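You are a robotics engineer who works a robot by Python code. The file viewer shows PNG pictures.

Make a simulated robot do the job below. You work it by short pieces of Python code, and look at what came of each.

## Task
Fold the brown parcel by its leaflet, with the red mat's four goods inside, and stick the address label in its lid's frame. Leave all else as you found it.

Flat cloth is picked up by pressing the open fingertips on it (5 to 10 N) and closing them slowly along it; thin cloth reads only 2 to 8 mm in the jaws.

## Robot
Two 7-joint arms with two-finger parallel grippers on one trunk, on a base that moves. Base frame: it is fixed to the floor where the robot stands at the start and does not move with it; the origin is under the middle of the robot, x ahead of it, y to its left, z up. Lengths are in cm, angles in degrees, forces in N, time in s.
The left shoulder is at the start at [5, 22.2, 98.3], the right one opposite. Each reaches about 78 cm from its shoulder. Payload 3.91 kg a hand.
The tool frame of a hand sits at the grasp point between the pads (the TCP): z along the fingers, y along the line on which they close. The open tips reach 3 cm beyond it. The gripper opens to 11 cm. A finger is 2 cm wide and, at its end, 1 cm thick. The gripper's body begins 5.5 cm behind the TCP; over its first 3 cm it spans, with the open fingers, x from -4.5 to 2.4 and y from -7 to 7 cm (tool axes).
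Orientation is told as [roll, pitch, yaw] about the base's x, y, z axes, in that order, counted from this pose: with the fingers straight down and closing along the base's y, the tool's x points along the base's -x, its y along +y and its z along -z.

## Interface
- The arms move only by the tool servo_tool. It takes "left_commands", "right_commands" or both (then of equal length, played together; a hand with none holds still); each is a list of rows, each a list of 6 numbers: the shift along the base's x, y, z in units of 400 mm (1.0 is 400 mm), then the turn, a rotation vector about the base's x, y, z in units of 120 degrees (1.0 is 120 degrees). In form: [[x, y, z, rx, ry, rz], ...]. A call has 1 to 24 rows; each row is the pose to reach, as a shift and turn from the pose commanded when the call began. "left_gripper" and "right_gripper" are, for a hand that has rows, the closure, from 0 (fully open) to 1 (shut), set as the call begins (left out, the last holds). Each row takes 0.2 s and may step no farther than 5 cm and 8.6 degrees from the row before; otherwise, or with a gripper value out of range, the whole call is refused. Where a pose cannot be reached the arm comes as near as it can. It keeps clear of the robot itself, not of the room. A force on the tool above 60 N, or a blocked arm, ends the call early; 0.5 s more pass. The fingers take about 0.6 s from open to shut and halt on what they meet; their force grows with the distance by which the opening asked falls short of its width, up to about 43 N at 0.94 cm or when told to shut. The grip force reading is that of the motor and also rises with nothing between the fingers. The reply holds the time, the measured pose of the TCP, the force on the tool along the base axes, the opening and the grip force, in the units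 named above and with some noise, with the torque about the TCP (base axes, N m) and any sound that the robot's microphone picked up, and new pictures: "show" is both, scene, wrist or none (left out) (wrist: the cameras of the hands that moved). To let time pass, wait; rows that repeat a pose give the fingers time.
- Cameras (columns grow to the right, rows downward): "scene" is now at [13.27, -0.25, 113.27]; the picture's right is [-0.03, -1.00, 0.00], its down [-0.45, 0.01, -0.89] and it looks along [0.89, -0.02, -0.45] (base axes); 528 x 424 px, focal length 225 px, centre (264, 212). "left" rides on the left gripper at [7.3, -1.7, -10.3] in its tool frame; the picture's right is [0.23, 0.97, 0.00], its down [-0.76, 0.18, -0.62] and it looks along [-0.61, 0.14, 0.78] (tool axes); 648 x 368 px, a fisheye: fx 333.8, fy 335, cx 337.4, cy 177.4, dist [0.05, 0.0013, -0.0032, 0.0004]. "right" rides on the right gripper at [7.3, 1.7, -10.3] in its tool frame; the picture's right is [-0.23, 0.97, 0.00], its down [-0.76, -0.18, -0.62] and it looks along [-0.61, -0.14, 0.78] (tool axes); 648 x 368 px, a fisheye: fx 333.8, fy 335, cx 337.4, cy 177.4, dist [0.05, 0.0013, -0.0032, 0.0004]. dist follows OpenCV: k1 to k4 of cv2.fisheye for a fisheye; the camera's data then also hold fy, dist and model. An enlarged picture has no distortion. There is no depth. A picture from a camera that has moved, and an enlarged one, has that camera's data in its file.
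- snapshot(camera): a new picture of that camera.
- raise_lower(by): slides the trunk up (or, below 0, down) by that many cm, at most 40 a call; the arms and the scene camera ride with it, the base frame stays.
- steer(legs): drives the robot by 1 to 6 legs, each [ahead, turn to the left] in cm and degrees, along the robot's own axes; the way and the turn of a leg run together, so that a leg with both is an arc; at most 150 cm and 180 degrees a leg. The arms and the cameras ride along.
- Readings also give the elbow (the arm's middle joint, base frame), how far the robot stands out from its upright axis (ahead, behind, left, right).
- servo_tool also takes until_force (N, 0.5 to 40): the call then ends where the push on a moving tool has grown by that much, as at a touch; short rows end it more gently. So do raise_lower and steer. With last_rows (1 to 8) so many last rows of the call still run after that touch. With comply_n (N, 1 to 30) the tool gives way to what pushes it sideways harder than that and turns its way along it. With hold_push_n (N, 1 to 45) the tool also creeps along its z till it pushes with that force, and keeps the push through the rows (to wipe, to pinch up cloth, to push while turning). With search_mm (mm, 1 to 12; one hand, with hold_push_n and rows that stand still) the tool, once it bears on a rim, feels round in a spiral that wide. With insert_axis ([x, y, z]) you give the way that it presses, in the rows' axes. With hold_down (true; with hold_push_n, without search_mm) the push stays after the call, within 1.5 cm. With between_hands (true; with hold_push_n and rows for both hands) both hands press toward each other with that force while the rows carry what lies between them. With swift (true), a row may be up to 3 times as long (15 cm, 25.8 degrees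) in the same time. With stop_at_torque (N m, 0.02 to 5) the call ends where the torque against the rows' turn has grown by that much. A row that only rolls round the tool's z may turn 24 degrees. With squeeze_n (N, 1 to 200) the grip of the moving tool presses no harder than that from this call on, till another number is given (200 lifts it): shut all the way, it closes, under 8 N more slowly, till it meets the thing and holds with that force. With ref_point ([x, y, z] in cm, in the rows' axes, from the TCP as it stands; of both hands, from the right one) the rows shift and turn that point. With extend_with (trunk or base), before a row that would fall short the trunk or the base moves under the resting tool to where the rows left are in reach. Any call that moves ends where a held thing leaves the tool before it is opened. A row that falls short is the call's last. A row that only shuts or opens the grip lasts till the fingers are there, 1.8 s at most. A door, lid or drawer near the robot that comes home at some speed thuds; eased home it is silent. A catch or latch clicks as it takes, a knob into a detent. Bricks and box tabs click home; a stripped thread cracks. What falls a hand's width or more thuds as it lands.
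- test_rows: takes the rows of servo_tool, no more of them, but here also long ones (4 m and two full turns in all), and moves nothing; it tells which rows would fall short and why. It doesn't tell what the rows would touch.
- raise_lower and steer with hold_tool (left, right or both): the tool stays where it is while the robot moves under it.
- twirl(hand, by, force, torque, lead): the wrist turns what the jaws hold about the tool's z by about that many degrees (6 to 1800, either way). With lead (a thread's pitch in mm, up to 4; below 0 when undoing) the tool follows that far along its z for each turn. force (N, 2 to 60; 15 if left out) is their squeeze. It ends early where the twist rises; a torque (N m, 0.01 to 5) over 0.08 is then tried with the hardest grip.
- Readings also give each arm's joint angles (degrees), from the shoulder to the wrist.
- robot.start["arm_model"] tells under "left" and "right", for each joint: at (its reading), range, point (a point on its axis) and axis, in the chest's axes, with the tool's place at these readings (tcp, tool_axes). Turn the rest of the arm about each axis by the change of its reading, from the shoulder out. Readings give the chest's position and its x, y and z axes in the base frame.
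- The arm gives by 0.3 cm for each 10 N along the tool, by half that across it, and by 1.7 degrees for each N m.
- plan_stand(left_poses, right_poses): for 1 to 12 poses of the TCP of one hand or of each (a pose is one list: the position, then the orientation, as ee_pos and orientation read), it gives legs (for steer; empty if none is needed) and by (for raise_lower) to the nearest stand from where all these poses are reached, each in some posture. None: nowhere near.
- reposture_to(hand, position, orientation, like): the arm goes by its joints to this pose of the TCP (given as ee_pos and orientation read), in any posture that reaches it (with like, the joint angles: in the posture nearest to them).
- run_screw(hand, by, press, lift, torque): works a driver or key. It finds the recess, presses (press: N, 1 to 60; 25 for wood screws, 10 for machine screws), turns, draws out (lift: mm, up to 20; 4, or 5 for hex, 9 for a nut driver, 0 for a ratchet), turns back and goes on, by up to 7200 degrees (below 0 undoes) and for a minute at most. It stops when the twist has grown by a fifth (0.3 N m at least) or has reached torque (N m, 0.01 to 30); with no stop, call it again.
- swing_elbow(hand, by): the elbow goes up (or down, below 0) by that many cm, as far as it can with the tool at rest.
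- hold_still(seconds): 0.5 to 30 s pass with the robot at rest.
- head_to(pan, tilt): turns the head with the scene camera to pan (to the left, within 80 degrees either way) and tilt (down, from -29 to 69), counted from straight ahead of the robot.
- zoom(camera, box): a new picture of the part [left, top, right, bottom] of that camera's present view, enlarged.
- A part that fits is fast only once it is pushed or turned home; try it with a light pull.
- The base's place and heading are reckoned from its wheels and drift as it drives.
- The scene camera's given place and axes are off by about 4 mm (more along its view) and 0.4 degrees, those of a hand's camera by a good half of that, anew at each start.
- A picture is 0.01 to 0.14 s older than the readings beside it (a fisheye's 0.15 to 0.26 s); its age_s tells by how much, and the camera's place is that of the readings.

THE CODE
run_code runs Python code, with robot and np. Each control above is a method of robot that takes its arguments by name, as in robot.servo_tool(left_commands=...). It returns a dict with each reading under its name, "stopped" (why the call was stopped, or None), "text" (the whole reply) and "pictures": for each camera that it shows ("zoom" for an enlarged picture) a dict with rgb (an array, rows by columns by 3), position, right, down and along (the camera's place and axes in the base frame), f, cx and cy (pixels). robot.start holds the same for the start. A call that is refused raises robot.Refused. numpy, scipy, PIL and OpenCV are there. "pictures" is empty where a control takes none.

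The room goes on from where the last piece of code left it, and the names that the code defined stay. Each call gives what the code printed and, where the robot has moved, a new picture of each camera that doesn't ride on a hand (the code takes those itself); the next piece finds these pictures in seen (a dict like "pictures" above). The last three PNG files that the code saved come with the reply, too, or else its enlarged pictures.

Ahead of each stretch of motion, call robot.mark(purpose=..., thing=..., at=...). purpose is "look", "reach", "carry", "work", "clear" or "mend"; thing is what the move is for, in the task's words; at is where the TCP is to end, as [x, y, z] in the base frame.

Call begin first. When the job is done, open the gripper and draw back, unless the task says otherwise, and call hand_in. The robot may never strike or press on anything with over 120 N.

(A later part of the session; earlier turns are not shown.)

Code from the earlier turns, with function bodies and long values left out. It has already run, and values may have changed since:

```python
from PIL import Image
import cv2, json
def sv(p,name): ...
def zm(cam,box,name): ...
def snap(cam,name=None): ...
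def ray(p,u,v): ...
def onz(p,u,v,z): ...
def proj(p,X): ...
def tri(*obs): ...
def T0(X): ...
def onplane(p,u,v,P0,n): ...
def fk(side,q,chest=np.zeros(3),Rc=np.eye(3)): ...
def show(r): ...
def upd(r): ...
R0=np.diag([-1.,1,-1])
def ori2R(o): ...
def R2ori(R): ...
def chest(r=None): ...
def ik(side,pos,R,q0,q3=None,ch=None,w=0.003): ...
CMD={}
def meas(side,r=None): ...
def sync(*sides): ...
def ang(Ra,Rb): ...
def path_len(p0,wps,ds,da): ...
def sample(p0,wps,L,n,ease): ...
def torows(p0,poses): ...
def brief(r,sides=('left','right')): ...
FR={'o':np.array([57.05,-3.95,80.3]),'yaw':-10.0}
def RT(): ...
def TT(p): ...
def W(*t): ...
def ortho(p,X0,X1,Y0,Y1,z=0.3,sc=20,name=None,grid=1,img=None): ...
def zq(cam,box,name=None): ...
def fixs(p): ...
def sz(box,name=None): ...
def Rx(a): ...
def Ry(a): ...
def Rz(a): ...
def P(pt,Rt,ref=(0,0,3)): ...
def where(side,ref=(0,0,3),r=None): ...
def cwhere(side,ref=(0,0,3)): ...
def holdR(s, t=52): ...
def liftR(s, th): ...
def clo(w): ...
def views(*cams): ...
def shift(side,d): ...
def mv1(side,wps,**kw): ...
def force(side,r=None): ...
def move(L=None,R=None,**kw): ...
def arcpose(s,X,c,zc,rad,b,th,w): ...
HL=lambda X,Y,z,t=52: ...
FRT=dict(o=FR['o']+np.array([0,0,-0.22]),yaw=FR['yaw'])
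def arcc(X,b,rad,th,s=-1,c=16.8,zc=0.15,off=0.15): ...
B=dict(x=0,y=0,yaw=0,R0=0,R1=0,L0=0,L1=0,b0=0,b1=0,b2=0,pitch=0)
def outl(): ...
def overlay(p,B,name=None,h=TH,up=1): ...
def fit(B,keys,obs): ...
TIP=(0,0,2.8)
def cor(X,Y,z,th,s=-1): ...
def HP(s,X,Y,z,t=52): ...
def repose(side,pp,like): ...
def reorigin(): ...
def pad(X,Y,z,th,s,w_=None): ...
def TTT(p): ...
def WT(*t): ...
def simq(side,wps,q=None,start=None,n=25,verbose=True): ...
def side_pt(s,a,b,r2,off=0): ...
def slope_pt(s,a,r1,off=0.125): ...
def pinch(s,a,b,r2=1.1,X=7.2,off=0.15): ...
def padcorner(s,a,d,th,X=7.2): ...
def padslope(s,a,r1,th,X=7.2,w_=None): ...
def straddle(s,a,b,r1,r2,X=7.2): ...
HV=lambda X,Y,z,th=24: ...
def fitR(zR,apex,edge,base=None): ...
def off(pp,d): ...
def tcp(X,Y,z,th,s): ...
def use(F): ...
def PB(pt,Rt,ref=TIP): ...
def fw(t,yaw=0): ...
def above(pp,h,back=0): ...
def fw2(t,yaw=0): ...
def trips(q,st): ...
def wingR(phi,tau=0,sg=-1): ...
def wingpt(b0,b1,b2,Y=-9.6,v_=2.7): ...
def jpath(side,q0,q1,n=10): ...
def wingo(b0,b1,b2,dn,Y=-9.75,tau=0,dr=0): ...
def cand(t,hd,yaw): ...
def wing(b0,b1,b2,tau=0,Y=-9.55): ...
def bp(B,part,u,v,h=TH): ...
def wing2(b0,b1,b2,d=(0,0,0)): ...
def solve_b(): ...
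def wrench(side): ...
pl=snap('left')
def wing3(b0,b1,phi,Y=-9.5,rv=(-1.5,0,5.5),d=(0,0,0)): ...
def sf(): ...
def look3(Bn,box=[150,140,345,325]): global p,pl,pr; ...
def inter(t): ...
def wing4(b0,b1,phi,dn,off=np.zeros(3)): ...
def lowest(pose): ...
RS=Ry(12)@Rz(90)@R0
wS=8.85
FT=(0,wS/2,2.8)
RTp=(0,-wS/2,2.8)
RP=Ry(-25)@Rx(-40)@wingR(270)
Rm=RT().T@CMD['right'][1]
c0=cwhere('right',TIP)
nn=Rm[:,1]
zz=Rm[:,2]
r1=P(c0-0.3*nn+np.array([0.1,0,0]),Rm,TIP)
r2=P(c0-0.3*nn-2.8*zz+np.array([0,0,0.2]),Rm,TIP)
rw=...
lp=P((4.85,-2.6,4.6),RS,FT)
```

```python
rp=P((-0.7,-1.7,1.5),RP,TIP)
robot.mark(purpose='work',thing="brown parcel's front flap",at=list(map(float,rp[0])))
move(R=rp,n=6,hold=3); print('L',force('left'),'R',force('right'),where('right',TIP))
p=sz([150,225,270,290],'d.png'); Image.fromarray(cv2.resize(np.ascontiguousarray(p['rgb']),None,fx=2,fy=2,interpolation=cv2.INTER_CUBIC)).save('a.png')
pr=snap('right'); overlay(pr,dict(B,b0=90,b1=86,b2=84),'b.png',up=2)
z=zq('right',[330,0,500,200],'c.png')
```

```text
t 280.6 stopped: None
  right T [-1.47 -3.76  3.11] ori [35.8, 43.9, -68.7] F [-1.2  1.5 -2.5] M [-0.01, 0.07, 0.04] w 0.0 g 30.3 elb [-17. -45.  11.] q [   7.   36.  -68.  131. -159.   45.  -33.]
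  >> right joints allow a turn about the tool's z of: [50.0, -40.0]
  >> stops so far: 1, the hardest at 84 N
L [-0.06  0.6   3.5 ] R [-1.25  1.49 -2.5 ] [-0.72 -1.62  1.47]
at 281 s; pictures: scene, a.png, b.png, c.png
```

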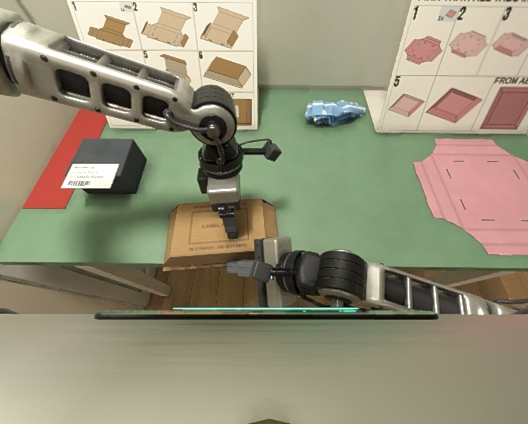

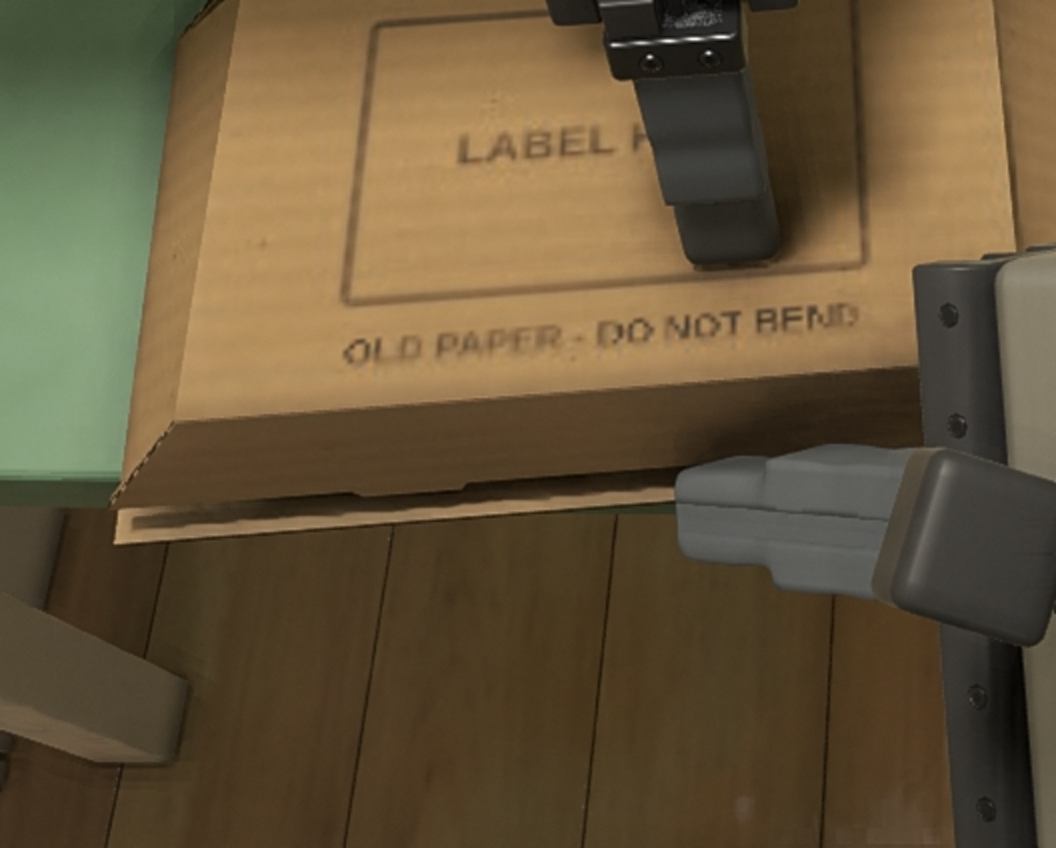

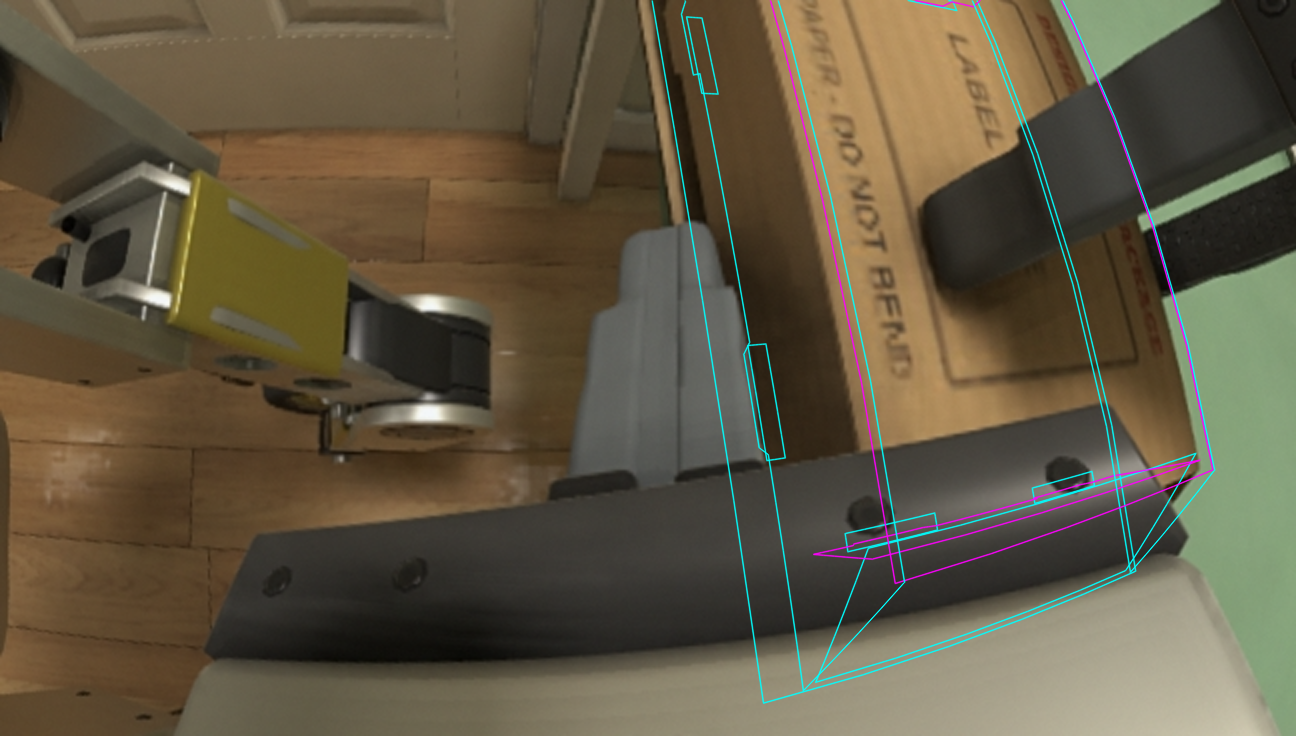

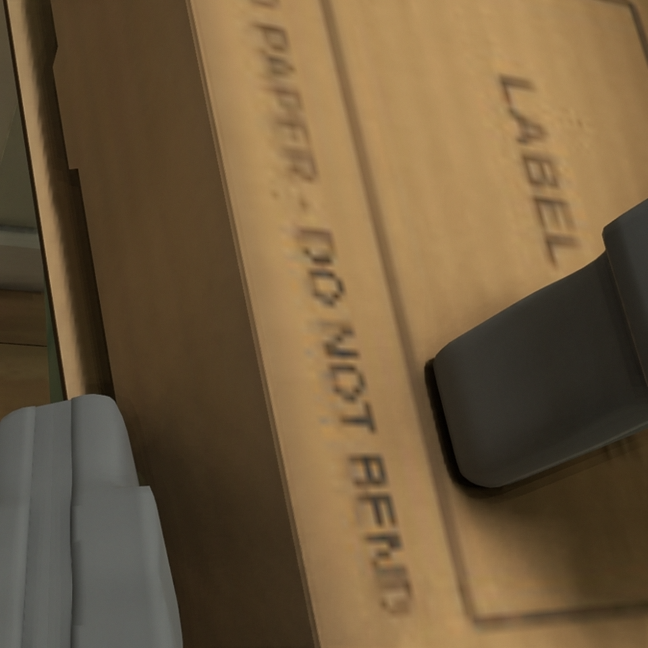

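```python
lp=shift('left',(0,0,-1.0))
robot.mark(purpose='work',thing="brown parcel's lid (press it down)",at=list(map(float,lp[0])))
r=move(L=lp,n=3,hold=1); print('L',force('left'),'R',force('right'),where('left',FT),where('right',TIP))
rp=shift('right',(0.85,0,-0.1))
robot.mark(purpose='work',thing="brown parcel's front flap (tabs into the slots)",at=list(map(float,rp[0])))
r=move(R=rp,n=6,ease=False,hold=2); print('L',force('left'),'R',force('right'),where('left',FT),where('right',TIP))
print(r['text'][-700:])
p=sz([150,225,270,290],'d.png'); Image.fromarray(cv2.resize(np.ascontiguousarray(p['rgb']),None,fx=2,fy=2,interpolation=cv2.INTER_CUBIC)).save('a.png')
z=zq('right',[300,0,450,150],'b.png'); pl=snap('left','c.png')
```

```text
t 281.5 stopped: None
  left T [ 9.62 -2.32  5.95] ori [12.4, 0.3, 84.5] F [ 1.2  1.  10.9] M [0.08, 0.54, -0.05] w 8.84 g 0.4 elb [12. 24. 36.] q [  92.   25. -116.  110.  -83.   66.   -4.]
  >> left joints allow a turn about the tool's z of: [160.0, -190.0]
  >> stops so far: 1, the hardest at 84 N
L [ 1.21  1.02 10.9 ] R [ 0.85 -0.52  0.3 ] [ 4.7  -2.34  4.17] [-0.72 -1.59  1.61]
t 283.2 stopped: None
  right T [-1.08 -3.83  3.17] ori [35.4, 44.2, -68.7] F [-6.2 -0.7  0.2] M [0.0, 0.12, 0.09] w 0.0 g 30.6 elb [-17. -45.  11.] q [   8.   36.  -67.  131. -157.   45.  -34.]
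  >> right joints allow a turn about the tool's z of: [60.0, -50.0]
  >> stops so far: 1, the hardest at 84 N
L [ 1.95  1.6  11.2 ] R [-6.16 -0.7   0.2 ] [ 4.71 -2.35  4.16] [-0.35 -1.68  1.53]
52.87, -9.93, 83.45]
right_orientation: [35.4, 44.2, -68.7]
right_wrist_force: [-6.2, -0.1, 0.2]
right_mean force: [-6.38, 0.29, 0.14]
right_moment: [0.0, 0.12, 0.09]
right_gripper_width: 0.0
right_grasp_force: 30.6
right_joint angles: [8.4, 35.6, -67.4, 130.6, -156.6, 45.2, -33.5]
right_elbow: [33.53, -49.37, 91.74]
right joints allow a turn about the tool's z of: [60.0, -50.0]
trunk travel left (down, up): [-40.8, 7.5]
robot x, y, heading: [30.48, -10.17, -10.0]
stands out: [40.9, 29.3, 39.6, 44.8]
chest position: [30.73, -10.35, 116.64]
chest axes: [[0.9839, -0.1788, 0.0009], [0.1788, 0.9839, 0.0001], [-0.0009, 0.0001, 1.0]]
head pan, tilt: [0.0, 62.1]
stops so far: 1, the hardest at 84 N
at 283 s; pictures: scene, a.png, b.png, c.png
```

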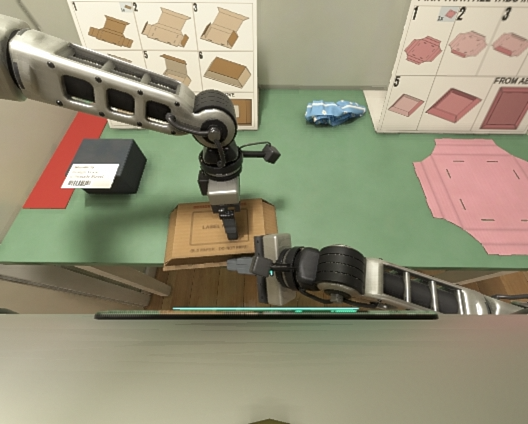

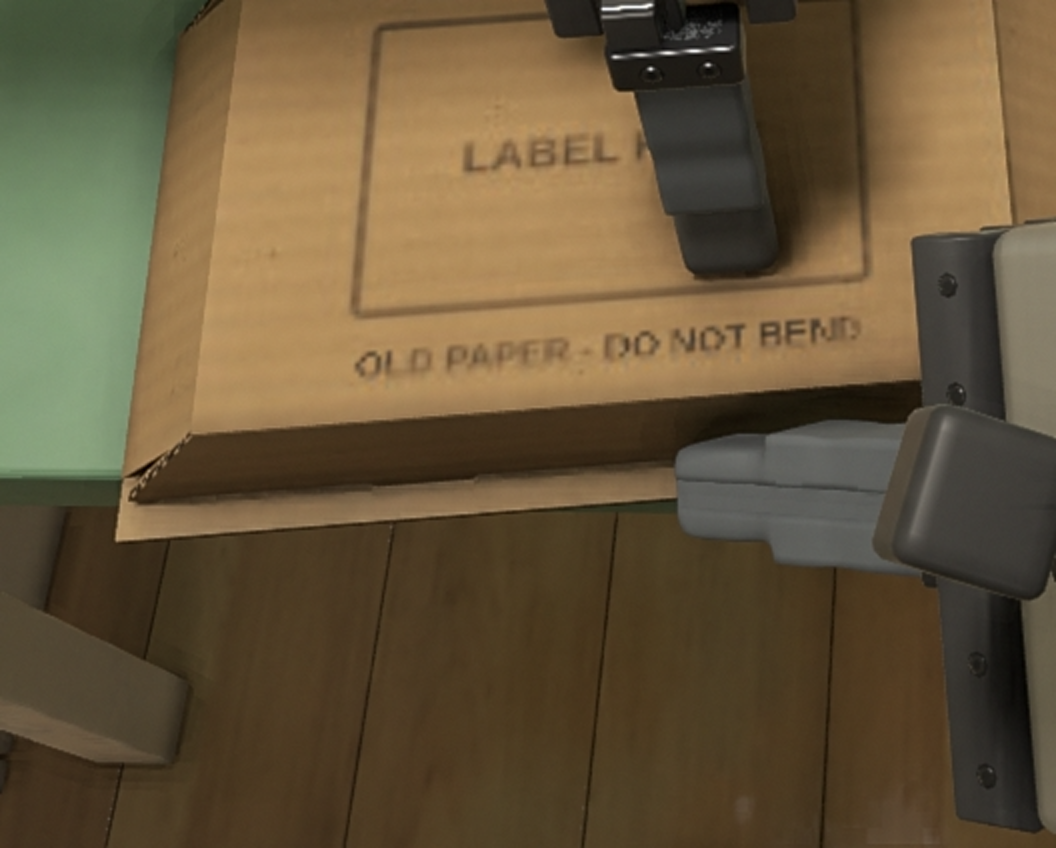

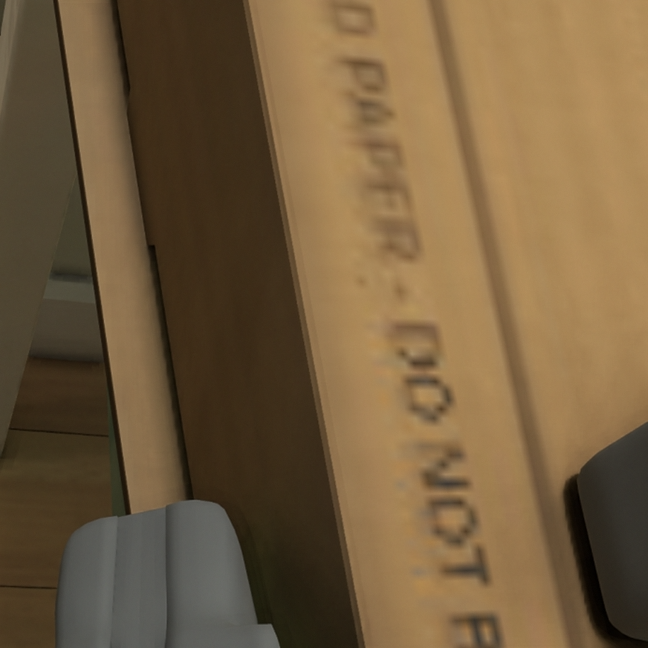

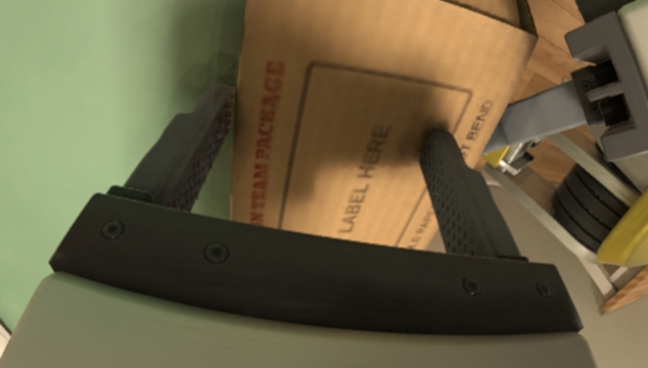

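```python
rp=shift('right',(0.45,0,0))
r=move(R=rp,n=4,ease=False,hold=2); print('L',force('left'),'R',force('right'),where('left',FT),where('right',TIP))
print([l for l in r['text'].split('\n') if 'sound' in l or 'heard' in l or 'click' in l])
p=sz([150,225,270,290],'d.png'); Image.fromarray(cv2.resize(np.ascontiguousarray(p['rgb']),None,fx=2,fy=2,interpolation=cv2.INTER_CUBIC)).save('a.png')
z=zq('right',[300,0,450,150],'b.png'); pl=snap('left','c.png')
```

```text
t 284.5 stopped: None
  right T [-0.36 -3.77  2.89] ori [35.0, 44.1, -69.0] F [-8.5 -2.8 -0.6] M [-0.03, 0.19, 0.08] w 0.0 g 29.5 elb [-16. -45.  12.] q [   9.   35.  -67.  130. -156.   45.  -34.]
  >> right joints allow a turn about the tool's z of: [70.0, -150.0]
  >> heard: click, click
  >> stops so far: 1, the hardest at 84 N
L [4.44 0.83 6.1 ] R [-8.47 -2.83 -0.6 ] [ 4.84 -2.37  3.95] [ 0.36 -1.63  1.24]
['heard: click, click']
at 285 s; pictures: scene, a.png, b.png, c.png
```

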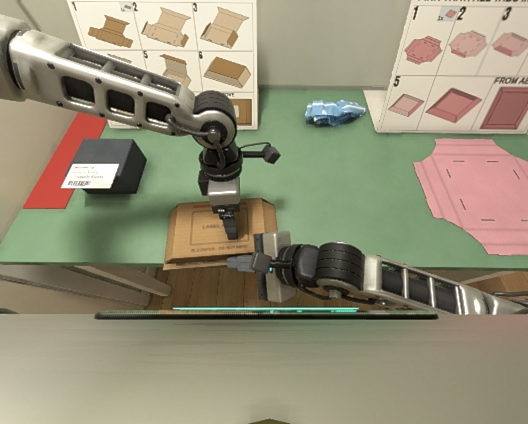

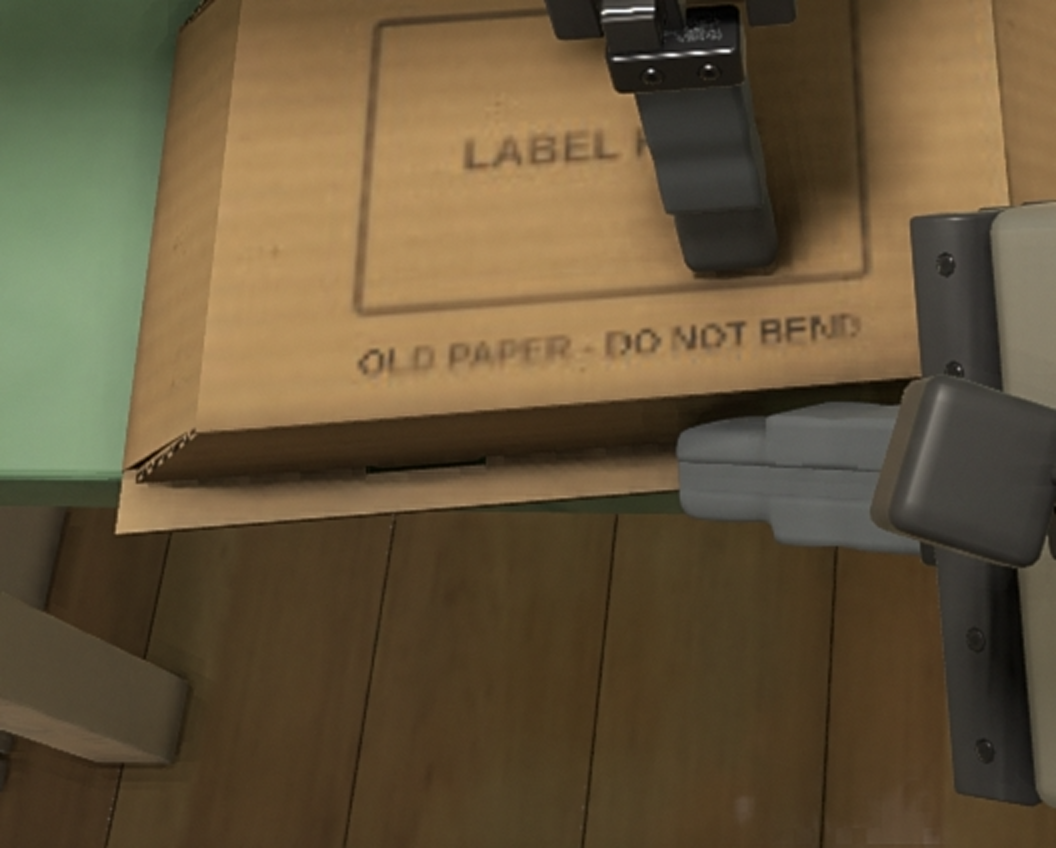

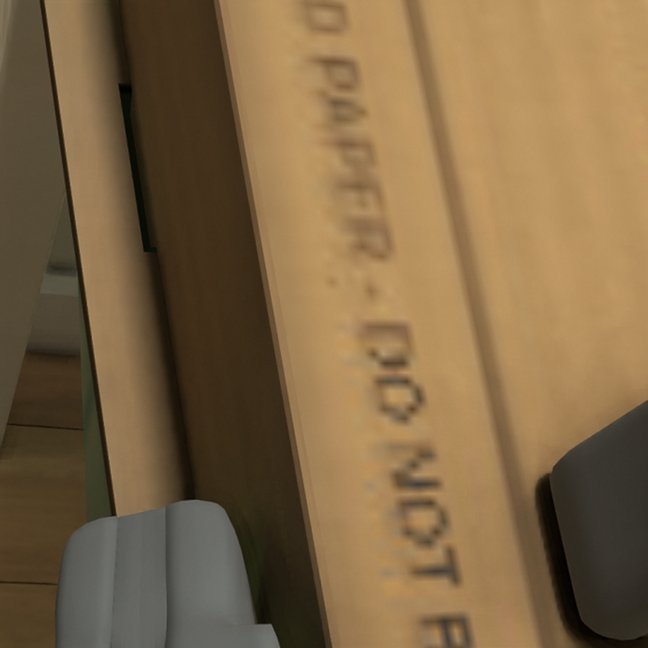

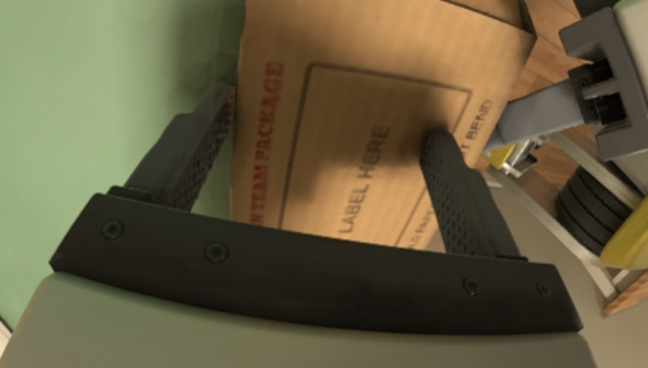

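```python
zl=sz([50,130,155,210]); Image.fromarray(cv2.resize(np.ascontiguousarray(zl['rgb']),None,fx=2,fy=2,interpolation=cv2.INTER_CUBIC)).save('a.png')
z=zq('scene',[105,80,215,135],'b.png')
print(FR,TTT(W(0,0,0)))
```

```text
{'o': array([54.32, -6.22, 80.28]), 'yaw': np.float64(-5.542995499527734)} [-2.   -2.51  0.  ]
at 285 s; pictures: a.png, b.png
```

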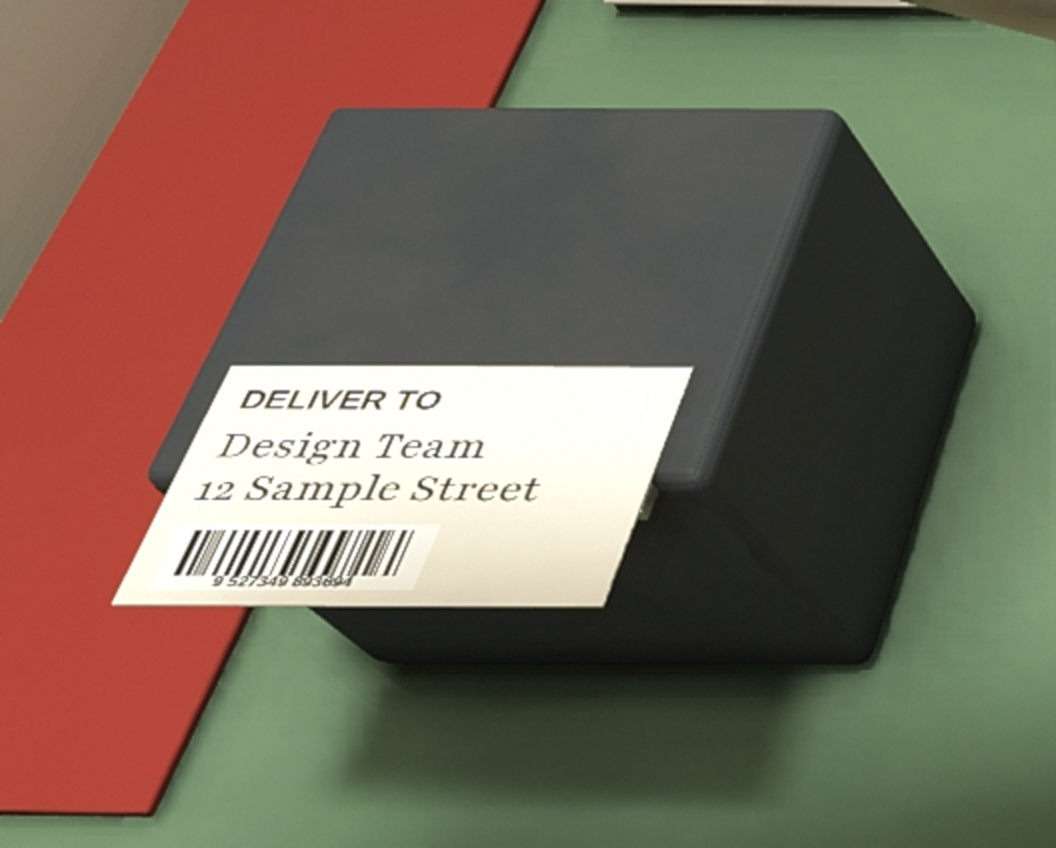

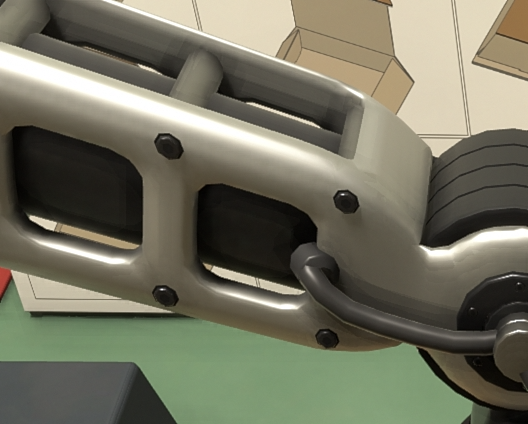

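```python
FRa=dict(FR); FR2=dict(o=WT(1.5,-14,0),yaw=-10.0)
Lloc=(TT(CMD['left'][0]),RT().T@CMD['left'][1]); Rloc=(TT(CMD['right'][0]),RT().T@CMD['right'][1])
def interF(A,Bf,t): return dict(o=A['o']*(1-t)+Bf['o']*t,yaw=A['yaw']+(Bf['yaw']-A['yaw'])*t)
Lw=[];Rw=[]
for t in (0.1,0.25,0.5,0.75,1):
    use(interF(FRa,FR2,t))
    Lw.append(P(Lloc[0]+np.array([0,0,0.1]),Lloc[1],(0,0,0))); Rw.append(P(Rloc[0]+np.array([-0.05,0,0.5*min(1,t/0.25)]),Rloc[1],(0,0,0)))
use(FRa)
move(L=Lw,R=Rw,test=True); qL=simq('left',Lw); qR=simq('right',Rw)
use(FRT)
for phi in (180,360):
    mid=phi+0.5*(295-phi)
    wps=[P((-2,-15,8),Rx(-30)@wingR(285 if phi==180 else 300),TIP),P((4,-2,13),Rx(-15)@wingR(mid),TIP),P((11,13,10),Rx(-4)@wingR(phi),TIP),P((12.7,22.4,7.7),wingR(phi),TIP)]
    q1=simq('right',wps,q=qR,start=Rw[-1])
    q2=simq('right',[P((9,10,11),Rx(-8)@wingR(phi),TIP),P((6.5,-17,6),Rx(-12)@wingR(phi),TIP)],q=q1,start=wps[-1])
use(FRa)
print([(j['range']) for j in robot.start['arm_model']['right']['joints']] if 'joints' in robot.start['arm_model']['right'] else robot.start['arm_model']['right'])
```

```text
every row is in reach
left q [  87.    1. -110.   84.  -78.   71.  -10.] elbow(T) [10. 10. 34.] outermost [ 9. 21. 36.] min z 34.3 handle 32.0 err 0.0 0.0
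right q [  11.   61.  -63.  133. -140.   27.  -37.] elbow(T) [-16. -58.  21.] outermost [-16. -58.  21.] min z 11.7 handle 94.6 err 0.0 0.0
right q [ 29. -19. -52.  51. -70.  38. -11.] elbow(T) [ -5. -22.  13.] outermost [-14. -60.  24.] min z 10.7 handle 67.3 err 0.0 0.0
right q [  7.  51. -40. 109. -54.  49.  -3.] elbow(T) [-16. -55.  17.] outermost [-16. -55.  17.] min z 10.9 handle 69.7 err 0.0 0.0
right q [  25.  -18.  -49.   62.  -90.   38. -172.] elbow(T) [ -7. -22.  12.] outermost [-13. -60.  25.] min z 10.4 handle 68.1 err 1.68 4.0
right q [  -7.   32.  -14.  109.  -76.   69. -172.] elbow(T) [-21. -48.  11.] outermost [-18. -50.  12.] min z 8.3 handle 69.2 err 1.03 2.5
{'at': [109.8, 31.03, -71.49, 97.05, -67.6, 115.16, -106.09], 'range': [[-66.0, 170.0], [-23.0, 147.0], [-147.0, 147.0], [2.0, 144.0], [-164.0, 164.0], [-115.0, 115.0], [-172.0, 172.0]], 'point': [[5.0, -15.78, 0.0], [5.0, -22.22, 0.0], [12.2, -26.83, 2.59], [29.7, -35.94, 9.57], [33.7, -28.75, 14.17], [38.61, -11.72, 22.5], [38.61, -11.72, 17.0]], 'axis': [[0.0, -1.0, 0.0], [0.3387, 0.0, -0.9409], [0.8063, -0.5155, 0.2902], [-0.4752, -0.2721, 0.8368], [0.2508, 0.8697, 0.4252], [-0.9608, 0.2771, -0.0001], [0.0001, -0.0001, -1.0]], 'slides': [False, False, False, False, False, False, False], 'tcp': [38.61, -11.72, 3.5], 'tool_axes': [[-1.0, -0.0001, -0.0001], [-0.0001, 1.0, -0.0001], [0.0001, -0.0001, -1.0]]}
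at 285 s; pictures: scene
```

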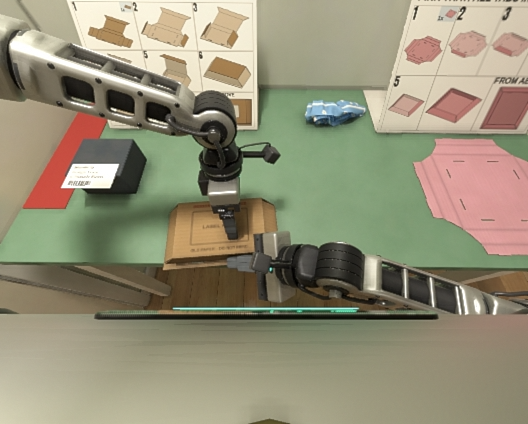

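```python
robot.mark(purpose='carry',thing="brown parcel",at=list(map(float,Rw[-1][0])))
r=move(L=Lw,R=Rw,n=10,hold=1); use(FR2); FRB=dict(FR)
print('L',force('left'),'R',force('right'),where('left',FT),where('right',TIP))
B.update(b0=90,b1=90,b2=90)
p=sz([190,165,345,280]); overlay(p,B,'a.png',up=2)
```

```text
t 286.9 stopped: None
  left T [ 12.33 -15.04   5.87] ori [11.7, 0.0, 80.3] F [ 4.9 -0.4  4.9] M [0.02, 0.12, -0.02] w 8.83 g 0.7 elb [13. 12. 34.] q [  87.    1. -110.   84.  -78.   72.  -10.]
  right T [  1.92 -15.69   3.38] ori [35.1, 44.2, -73.8] F [-4.9  0.4 -2.8] M [-0.04, 0.15, 0.09] w 0.0 g 30.2 elb [-18. -54.  21.] q [  10.   61.  -62.  134. -139.   27.  -38.]
  >> left joints allow a turn about the tool's z of: [160.0, -210.0]
  >> right joints allow a turn about the tool's z of: [270.0, -160.0]
  >> stops so far: 1, the hardest at 84 N
L [ 4.88 -0.05  4.9 ] R [-4.88  0.05 -2.8 ] [ 5.07 -2.57  4.03] [ 0.37 -1.86  1.74]
at 287 s; pictures: scene, a.png
```

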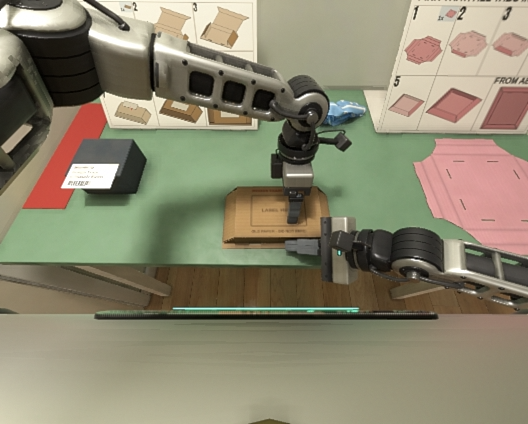

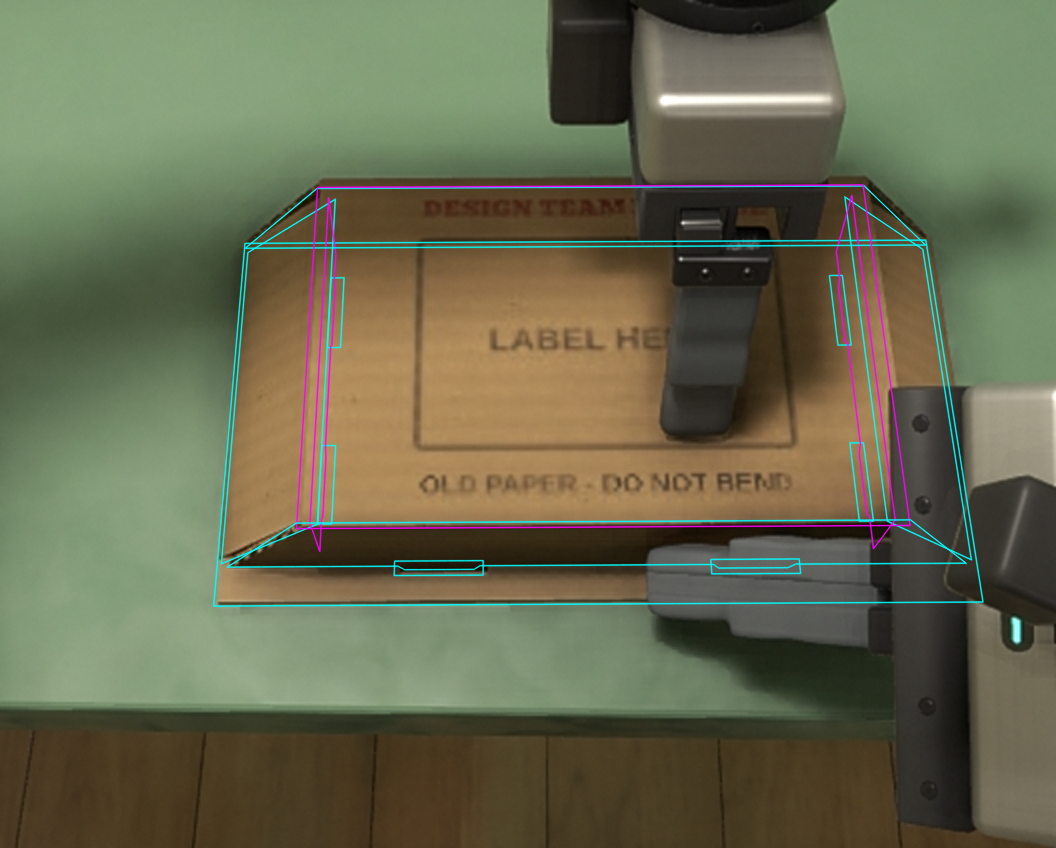

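```python
use(FRT)
def bodypts(w=2.5):
    pts=[(x,y,z) for x in (-2.4,0,2.4) for y in (-5.7,0,5.7) for z in (-5.5,-8,-12.5)]+[(-4.6,y,z) for y in (-2.2,2.2) for z in (-6,-12)]
    pts+=[(x,s*(w/2+t),z) for x in (-1,1) for s in (-1,1) for t,z in ((1,2.8),(1.5,-0.3),(1.9,-5))]
    pts+=[(3.8*np.cos(a),3.8*np.sin(a),z) for a in np.arange(0,6.28,0.785) for z in (-13,-16,-19)]
    pts+=[(7.3+a,1.7+b,-10.3+c) for a in (-1.8,1.8) for b in (-1.8,1.8) for c in (-1.8,1.8)]
    return np.array(pts)
def clear(side,wps,w=2.5,start=None,n=40):
    start=start or CMD[side]; Ls=path_len(start,wps,1,3); bpts=bodypts(w); out=[]
    for p_,R_ in sample(start,wps,Ls,n,False):
        q=np.array([TTT(p_+R_@t) for t in bpts])
        h=np.clip(12.3-np.abs(q[:,1]+14),0,4.0)
        dpar=np.sqrt(np.maximum(np.maximum(2.6-q[:,0],q[:,0]-15.1),0)**2+np.maximum(np.abs(q[:,1]+14)-12,0)**2+np.maximum(q[:,2]-h,0)**2).min()
        dbox=np.sqrt(np.maximum(np.maximum(15.2-q[:,0],q[:,0]-25.5),0)**2+np.maximum(np.maximum(19.7-q[:,1],q[:,1]-31.5),0)**2+np.maximum(q[:,2]-7.8,0)**2).min()
        out.append((dpar,dbox,q[:,2].min()))
    return np.array(out).round(1).T
# label corners from the scene zoom
cs=[(111,605),(604,606),(694,367),(230,366)]
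for zz in (7.55,7.8):
    C=np.array([TTT(onz(zl,u/2,v/2,80.28+zz)) for u,v in cs]); print(zz,C[:,:2].round(2).tolist(),np.linalg.norm(np.diff(np.vstack([C,C[:1]]),axis=0),axis=1).round(2))
print('lip',TTT(onz(zl,648/2,519/2,80.28+7.3)).round(2),TTT(onz(zl,658/2,487/2,80.28+7.6)).round(2),'box foot',TTT(onz(zl,872/2,664/2,80.28)).round(2),TTT(onz(zl,380/2,662/2,80.28)).round(2),'top corner',TTT(onz(zl,712/2,488/2,80.28+7.5)).round(2))
rb=shift('right',(-1.8,0,1.0))
rw=[rb,P((-0.5,-14,7.5),Rx(-32)@wingR(280),TIP),P((3,-3,10.5),Rx(-16)@wingR(240),TIP),P((9,8,9.3),Rx(-6)@wingR(200),TIP),P((12.4,17.2,7.8),wingR(180),TIP)]
print(clear('right',rw))
l1=shift('left',(0.7,0,3.2)); lw=[l1,P((15,-12,13),Ry(12)@Rz(90)@R0,TIP),P((18,-7,21),Ry(10)@Rz(90)@R0,TIP)]
move(L=lw,R=rw+[P((12.6,22.6,7.7),wingR(180),TIP)],test=True); simq('left',lw); simq('right',rw)
```

```text
7.55 [[12.36, 30.66], [12.28, 20.55], [18.52, 20.56], [18.61, 30.67]] [10.11  6.24 10.11  6.25]
7.8 [[12.19, 30.39], [12.11, 20.35], [18.31, 20.35], [18.4, 30.4]] [10.04  6.2  10.05  6.21]
lip [14.64 20.52  7.3 ] [15.25 20.32  7.6 ] box foot [15.69 19.72  0.  ] [15.82 31.61  0.  ] top corner [15.29 19.25  7.5 ]
[[ 0.   0.   0.1  0.7  1.4  2.1  2.8  3.1  3.2  3.3  3.4  3.5  3.6  3.8  3.9  4.   4.   4.   4.   3.9  3.5  3.   2.6  2.2  1.9  1.5  1.6  1.3  1.
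   1.2  0.9  0.6  0.2  0.6  1.4  1.7  1.4  0.9  0.4  1.1]
 [36.9 37.1 36.8 36.6 36.3 36.  35.8 35.1 34.2 33.4 32.5 31.6 30.7 29.8 29.  28.1 27.2 26.3 25.5 24.5 23.5 22.4 21.4 20.4 19.3 18.3 17.3 16.2 15.2
  14.2 13.2 12.1 10.9  9.8  8.7  7.5  6.4  5.3  4.2  3.1]
 [ 0.8  1.5  2.3  3.2  4.2  5.1  6.   6.5  6.9  7.2  7.4  7.5  7.6  7.8  7.9  8.   8.   8.   8.   7.9  7.5  7.   6.6  6.2  5.9  5.5  5.2  4.9  4.6
   4.4  4.1  3.9  3.6  3.4  3.1  2.9  2.7  2.5  2.3  2.1]]
every row is in reach
left q [105.  18. -99.  86. -66.  91. -23.] elbow(T) [ 9. 19. 43.] outermost [ 9. 19. 43.] min z 34.4 handle 37.5 err 0.0 0.0
right q [ 26.  -8. -55.  66. -71.  37.  -3.] elbow(T) [ -5. -27.  10.] outermost [-14. -59.  22.] min z 9.7 handle 73.2 err 0.0 0.0
at 287 s; pictures: scene
```

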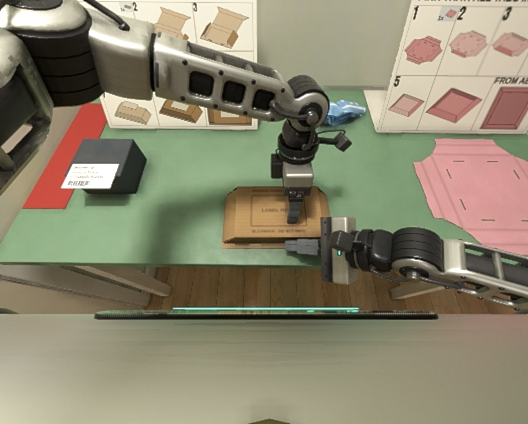

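```python
rw=[rb,P((-0.5,-14,7.5),Rx(-32)@wingR(280),TIP),P((3,-3,11),Rx(-18)@wingR(240),TIP),P((9,9,10.3),Rx(-12)@wingR(200),TIP),P((12.6,17.8,7.7),Rx(-6)@wingR(180),TIP)]
c=clear('right',rw); print(c[0,10:].min(),c[1].min(),c[2,5:].min()); simq('right',rw)
robot.mark(purpose='clear',thing="brown parcel",at=list(map(float,lw[-1][0])))
move(L=[shift('left',(0.5,0,1.0)),P((14,-14,10),Ry(12)@Rz(90)@R0,TIP)],R=[rb,P((-0.6,-15.5,5),Rx(-38)@wingR(290),TIP)],n=6,quiet=True)
print('L',force('left'),'R',force('right'))
p=sz([190,165,345,280],'a.png')
```

```text
2.8 2.7 2.9
right q [ 28.  -9. -55.  69. -85.  37.  12.] elbow(T) [ -5. -27.  11.] outermost [-14. -59.  22.] min z 10.2 handle 72.8 err 0.0 0.0
L [ 0.58 -1.01  0.  ] R [-0.01  0.61  0.4 ]
at 288 s; pictures: scene, a.png
```

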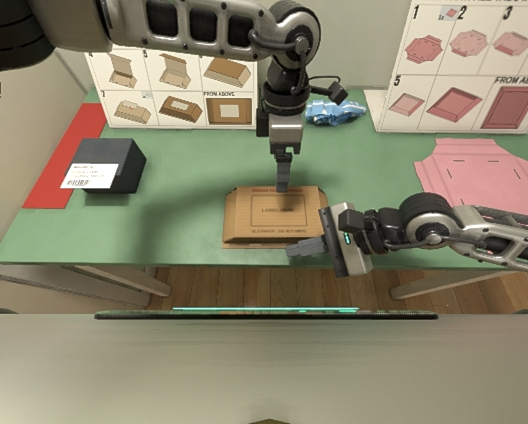

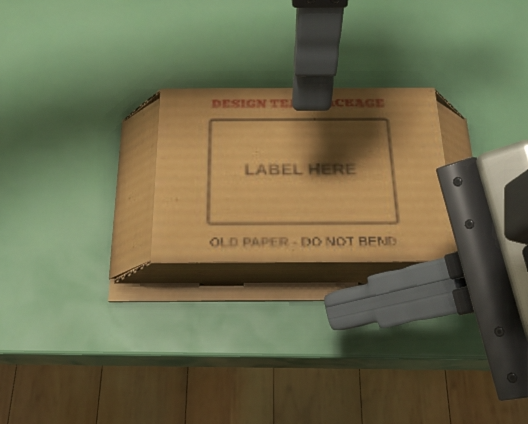

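```python
lw=[P((16.5,-12,17),Ry(11)@Rz(90)@R0,TIP),P((18,-8,22),Ry(10)@Rz(90)@R0,TIP)]
move(L=lw,R=rw[1:],test=True)
robot.mark(purpose='reach',thing="address label",at=list(map(float,P((12.9,22.3,7.6),wingR(180),TIP)[0])))
r=move(L=lw,R=rw[1:],left_gripper=1,right_gripper=clo(2.6),hold=2)
print(where('right',TIP))
zl=sz([50,130,170,220]); Image.fromarray(cv2.resize(np.ascontiguousarray(zl['rgb']),None,fx=2,fy=2,interpolation=cv2.INTER_CUBIC)).save('a.png')
pr=snap('right'); Image.fromarray(cv2.resize(np.ascontiguousarray(pr['rgb']),None,fx=2,fy=2,interpolation=cv2.INTER_CUBIC)).save('b.png')
pl=snap('left','c.png')
```

```text
every row is in reach
t 292.9 stopped: None
  left T [18.36 -8.12 24.76] ori [9.8, 0.2, 80.0] F [ 0.3 -0.   0.1] M [0.02, -0.03, 0.0] w 0.0 g 33.1 elb [ 9. 18. 44.] q [106.  16. -98.  85. -65.  92. -22.]
  right T [12.56 15.16  8.11] ori [-84.0, -0.1, 170.0] F [-0.2 -0.3  0. ] M [0.03, 0.02, 0.01] w 2.59 g 0.1 elb [ -4. -27.  12.] q [ 30.  -8. -58.  69. -81.  34.  11.]
  >> left joints allow a turn about the tool's z of: [150.0, -220.0]
  >> right joints allow a turn about the tool's z of: [250.0, -180.0]
  >> stops so far: 1, the hardest at 84 N
[12.56 17.94  7.82]
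at 293 s; pictures: scene, a.png, b.png, c.png
```

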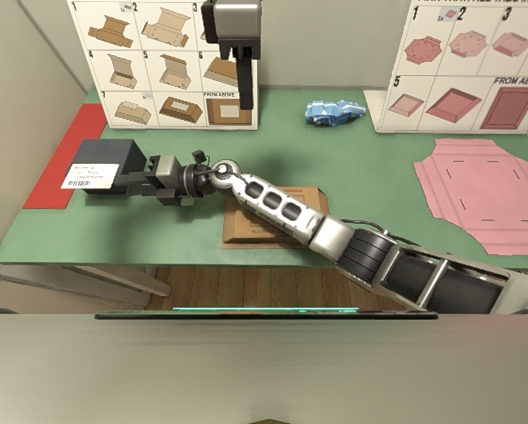

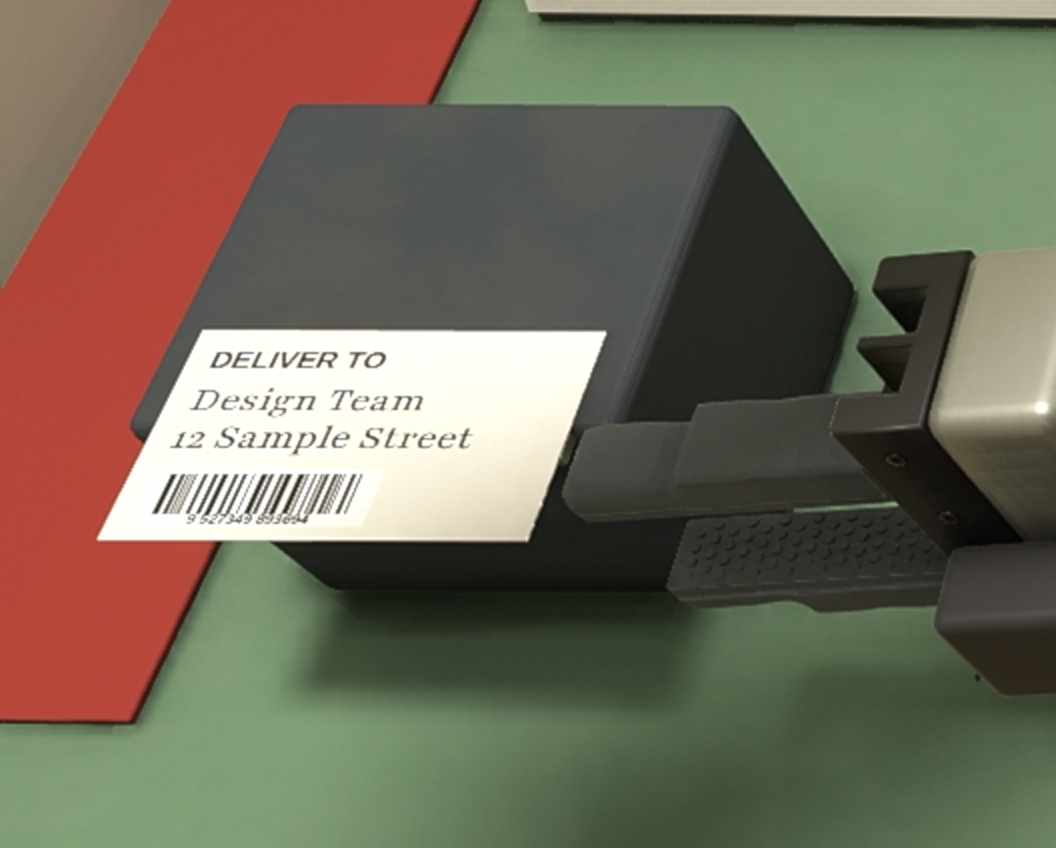

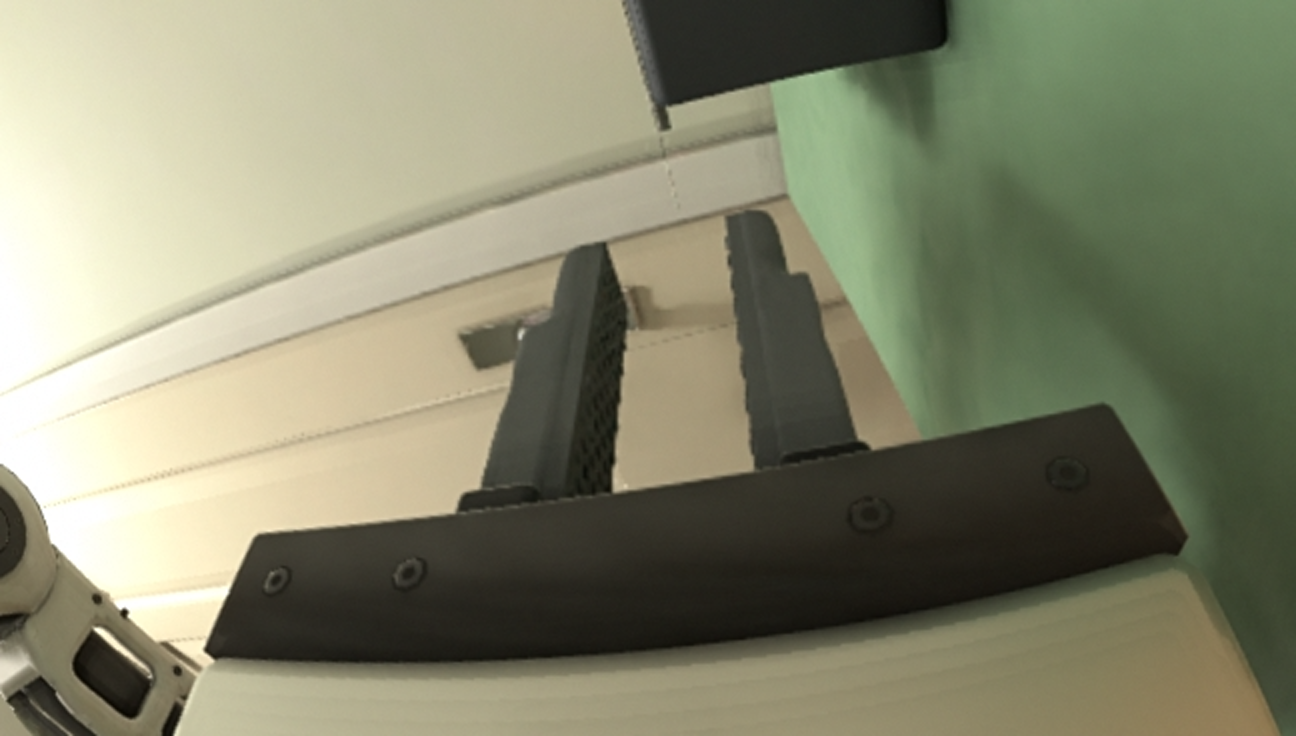

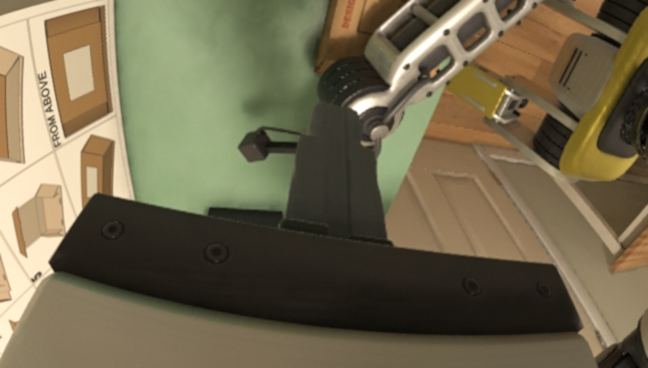

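```python
print('cam',TTT(pr['position']).round(2))
def onY(p,u,v,Y):
    o,d=ray(p,u,v); o=TTT(o); d=TTT(p['position']+d)-o; return o+d*(Y-o[1])/d[1]
for px in ((680,210),(672,175),(663,132),(666,128)): print(px,onY(pr,px[0]/2,px[1]/2,20.55).round(2))
print('box front top/foot',onY(pr,668/2,104/2,19.8).round(2),onY(pr,944/2,44/2,19.8).round(2))
z=zq('right',[290,30,390,130],'a.png')
cs=[(97,541),(528,542),(607,332),(202,330)]
for zz in (7.4,7.6):
    C=np.array([TTT(onz(zl,u/2,v/2,80.28+zz)) for u,v in cs]); print(zz,C[:,:2].round(2).tolist(),np.linalg.norm(np.diff(np.vstack([C,C[:1]]),axis=0),axis=1).round(2))
# where does the scene camera put the lower finger's pad corner?
p_,R_=meas('right')
for t in ((-1,1.3,2.8),(1,1.3,2.8),(-1,-2.3,2.8)): print(t,(proj(zl,p_+R_@np.array(t))[0]*2).round())
```

```text
cam [19.75  4.75  7.37]
(680, 210) [12.2  20.55  7.37]
(672, 175) [13.05 20.55  7.37]
(663, 132) [14.2  20.55  7.2 ]
(666, 128) [14.37 20.55  7.2 ]
box front top/foot [15.16 19.8   7.05] [15.25 19.8   0.1 ]
7.4 [[12.4, 30.83], [12.31, 20.69], [18.6, 20.7], [18.72, 30.84]] [10.14  6.29 10.14  6.32]
7.6 [[12.27, 30.62], [12.18, 20.53], [18.43, 20.53], [18.56, 30.63]] [10.09  6.25 10.1   6.29]
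(-1, 1.3, 2.8) [662. 589.]
(1, 1.3, 2.8) [686. 519.]
(-1, -2.3, 2.8) [557. 501.]
at 293 s; pictures: a.png
```

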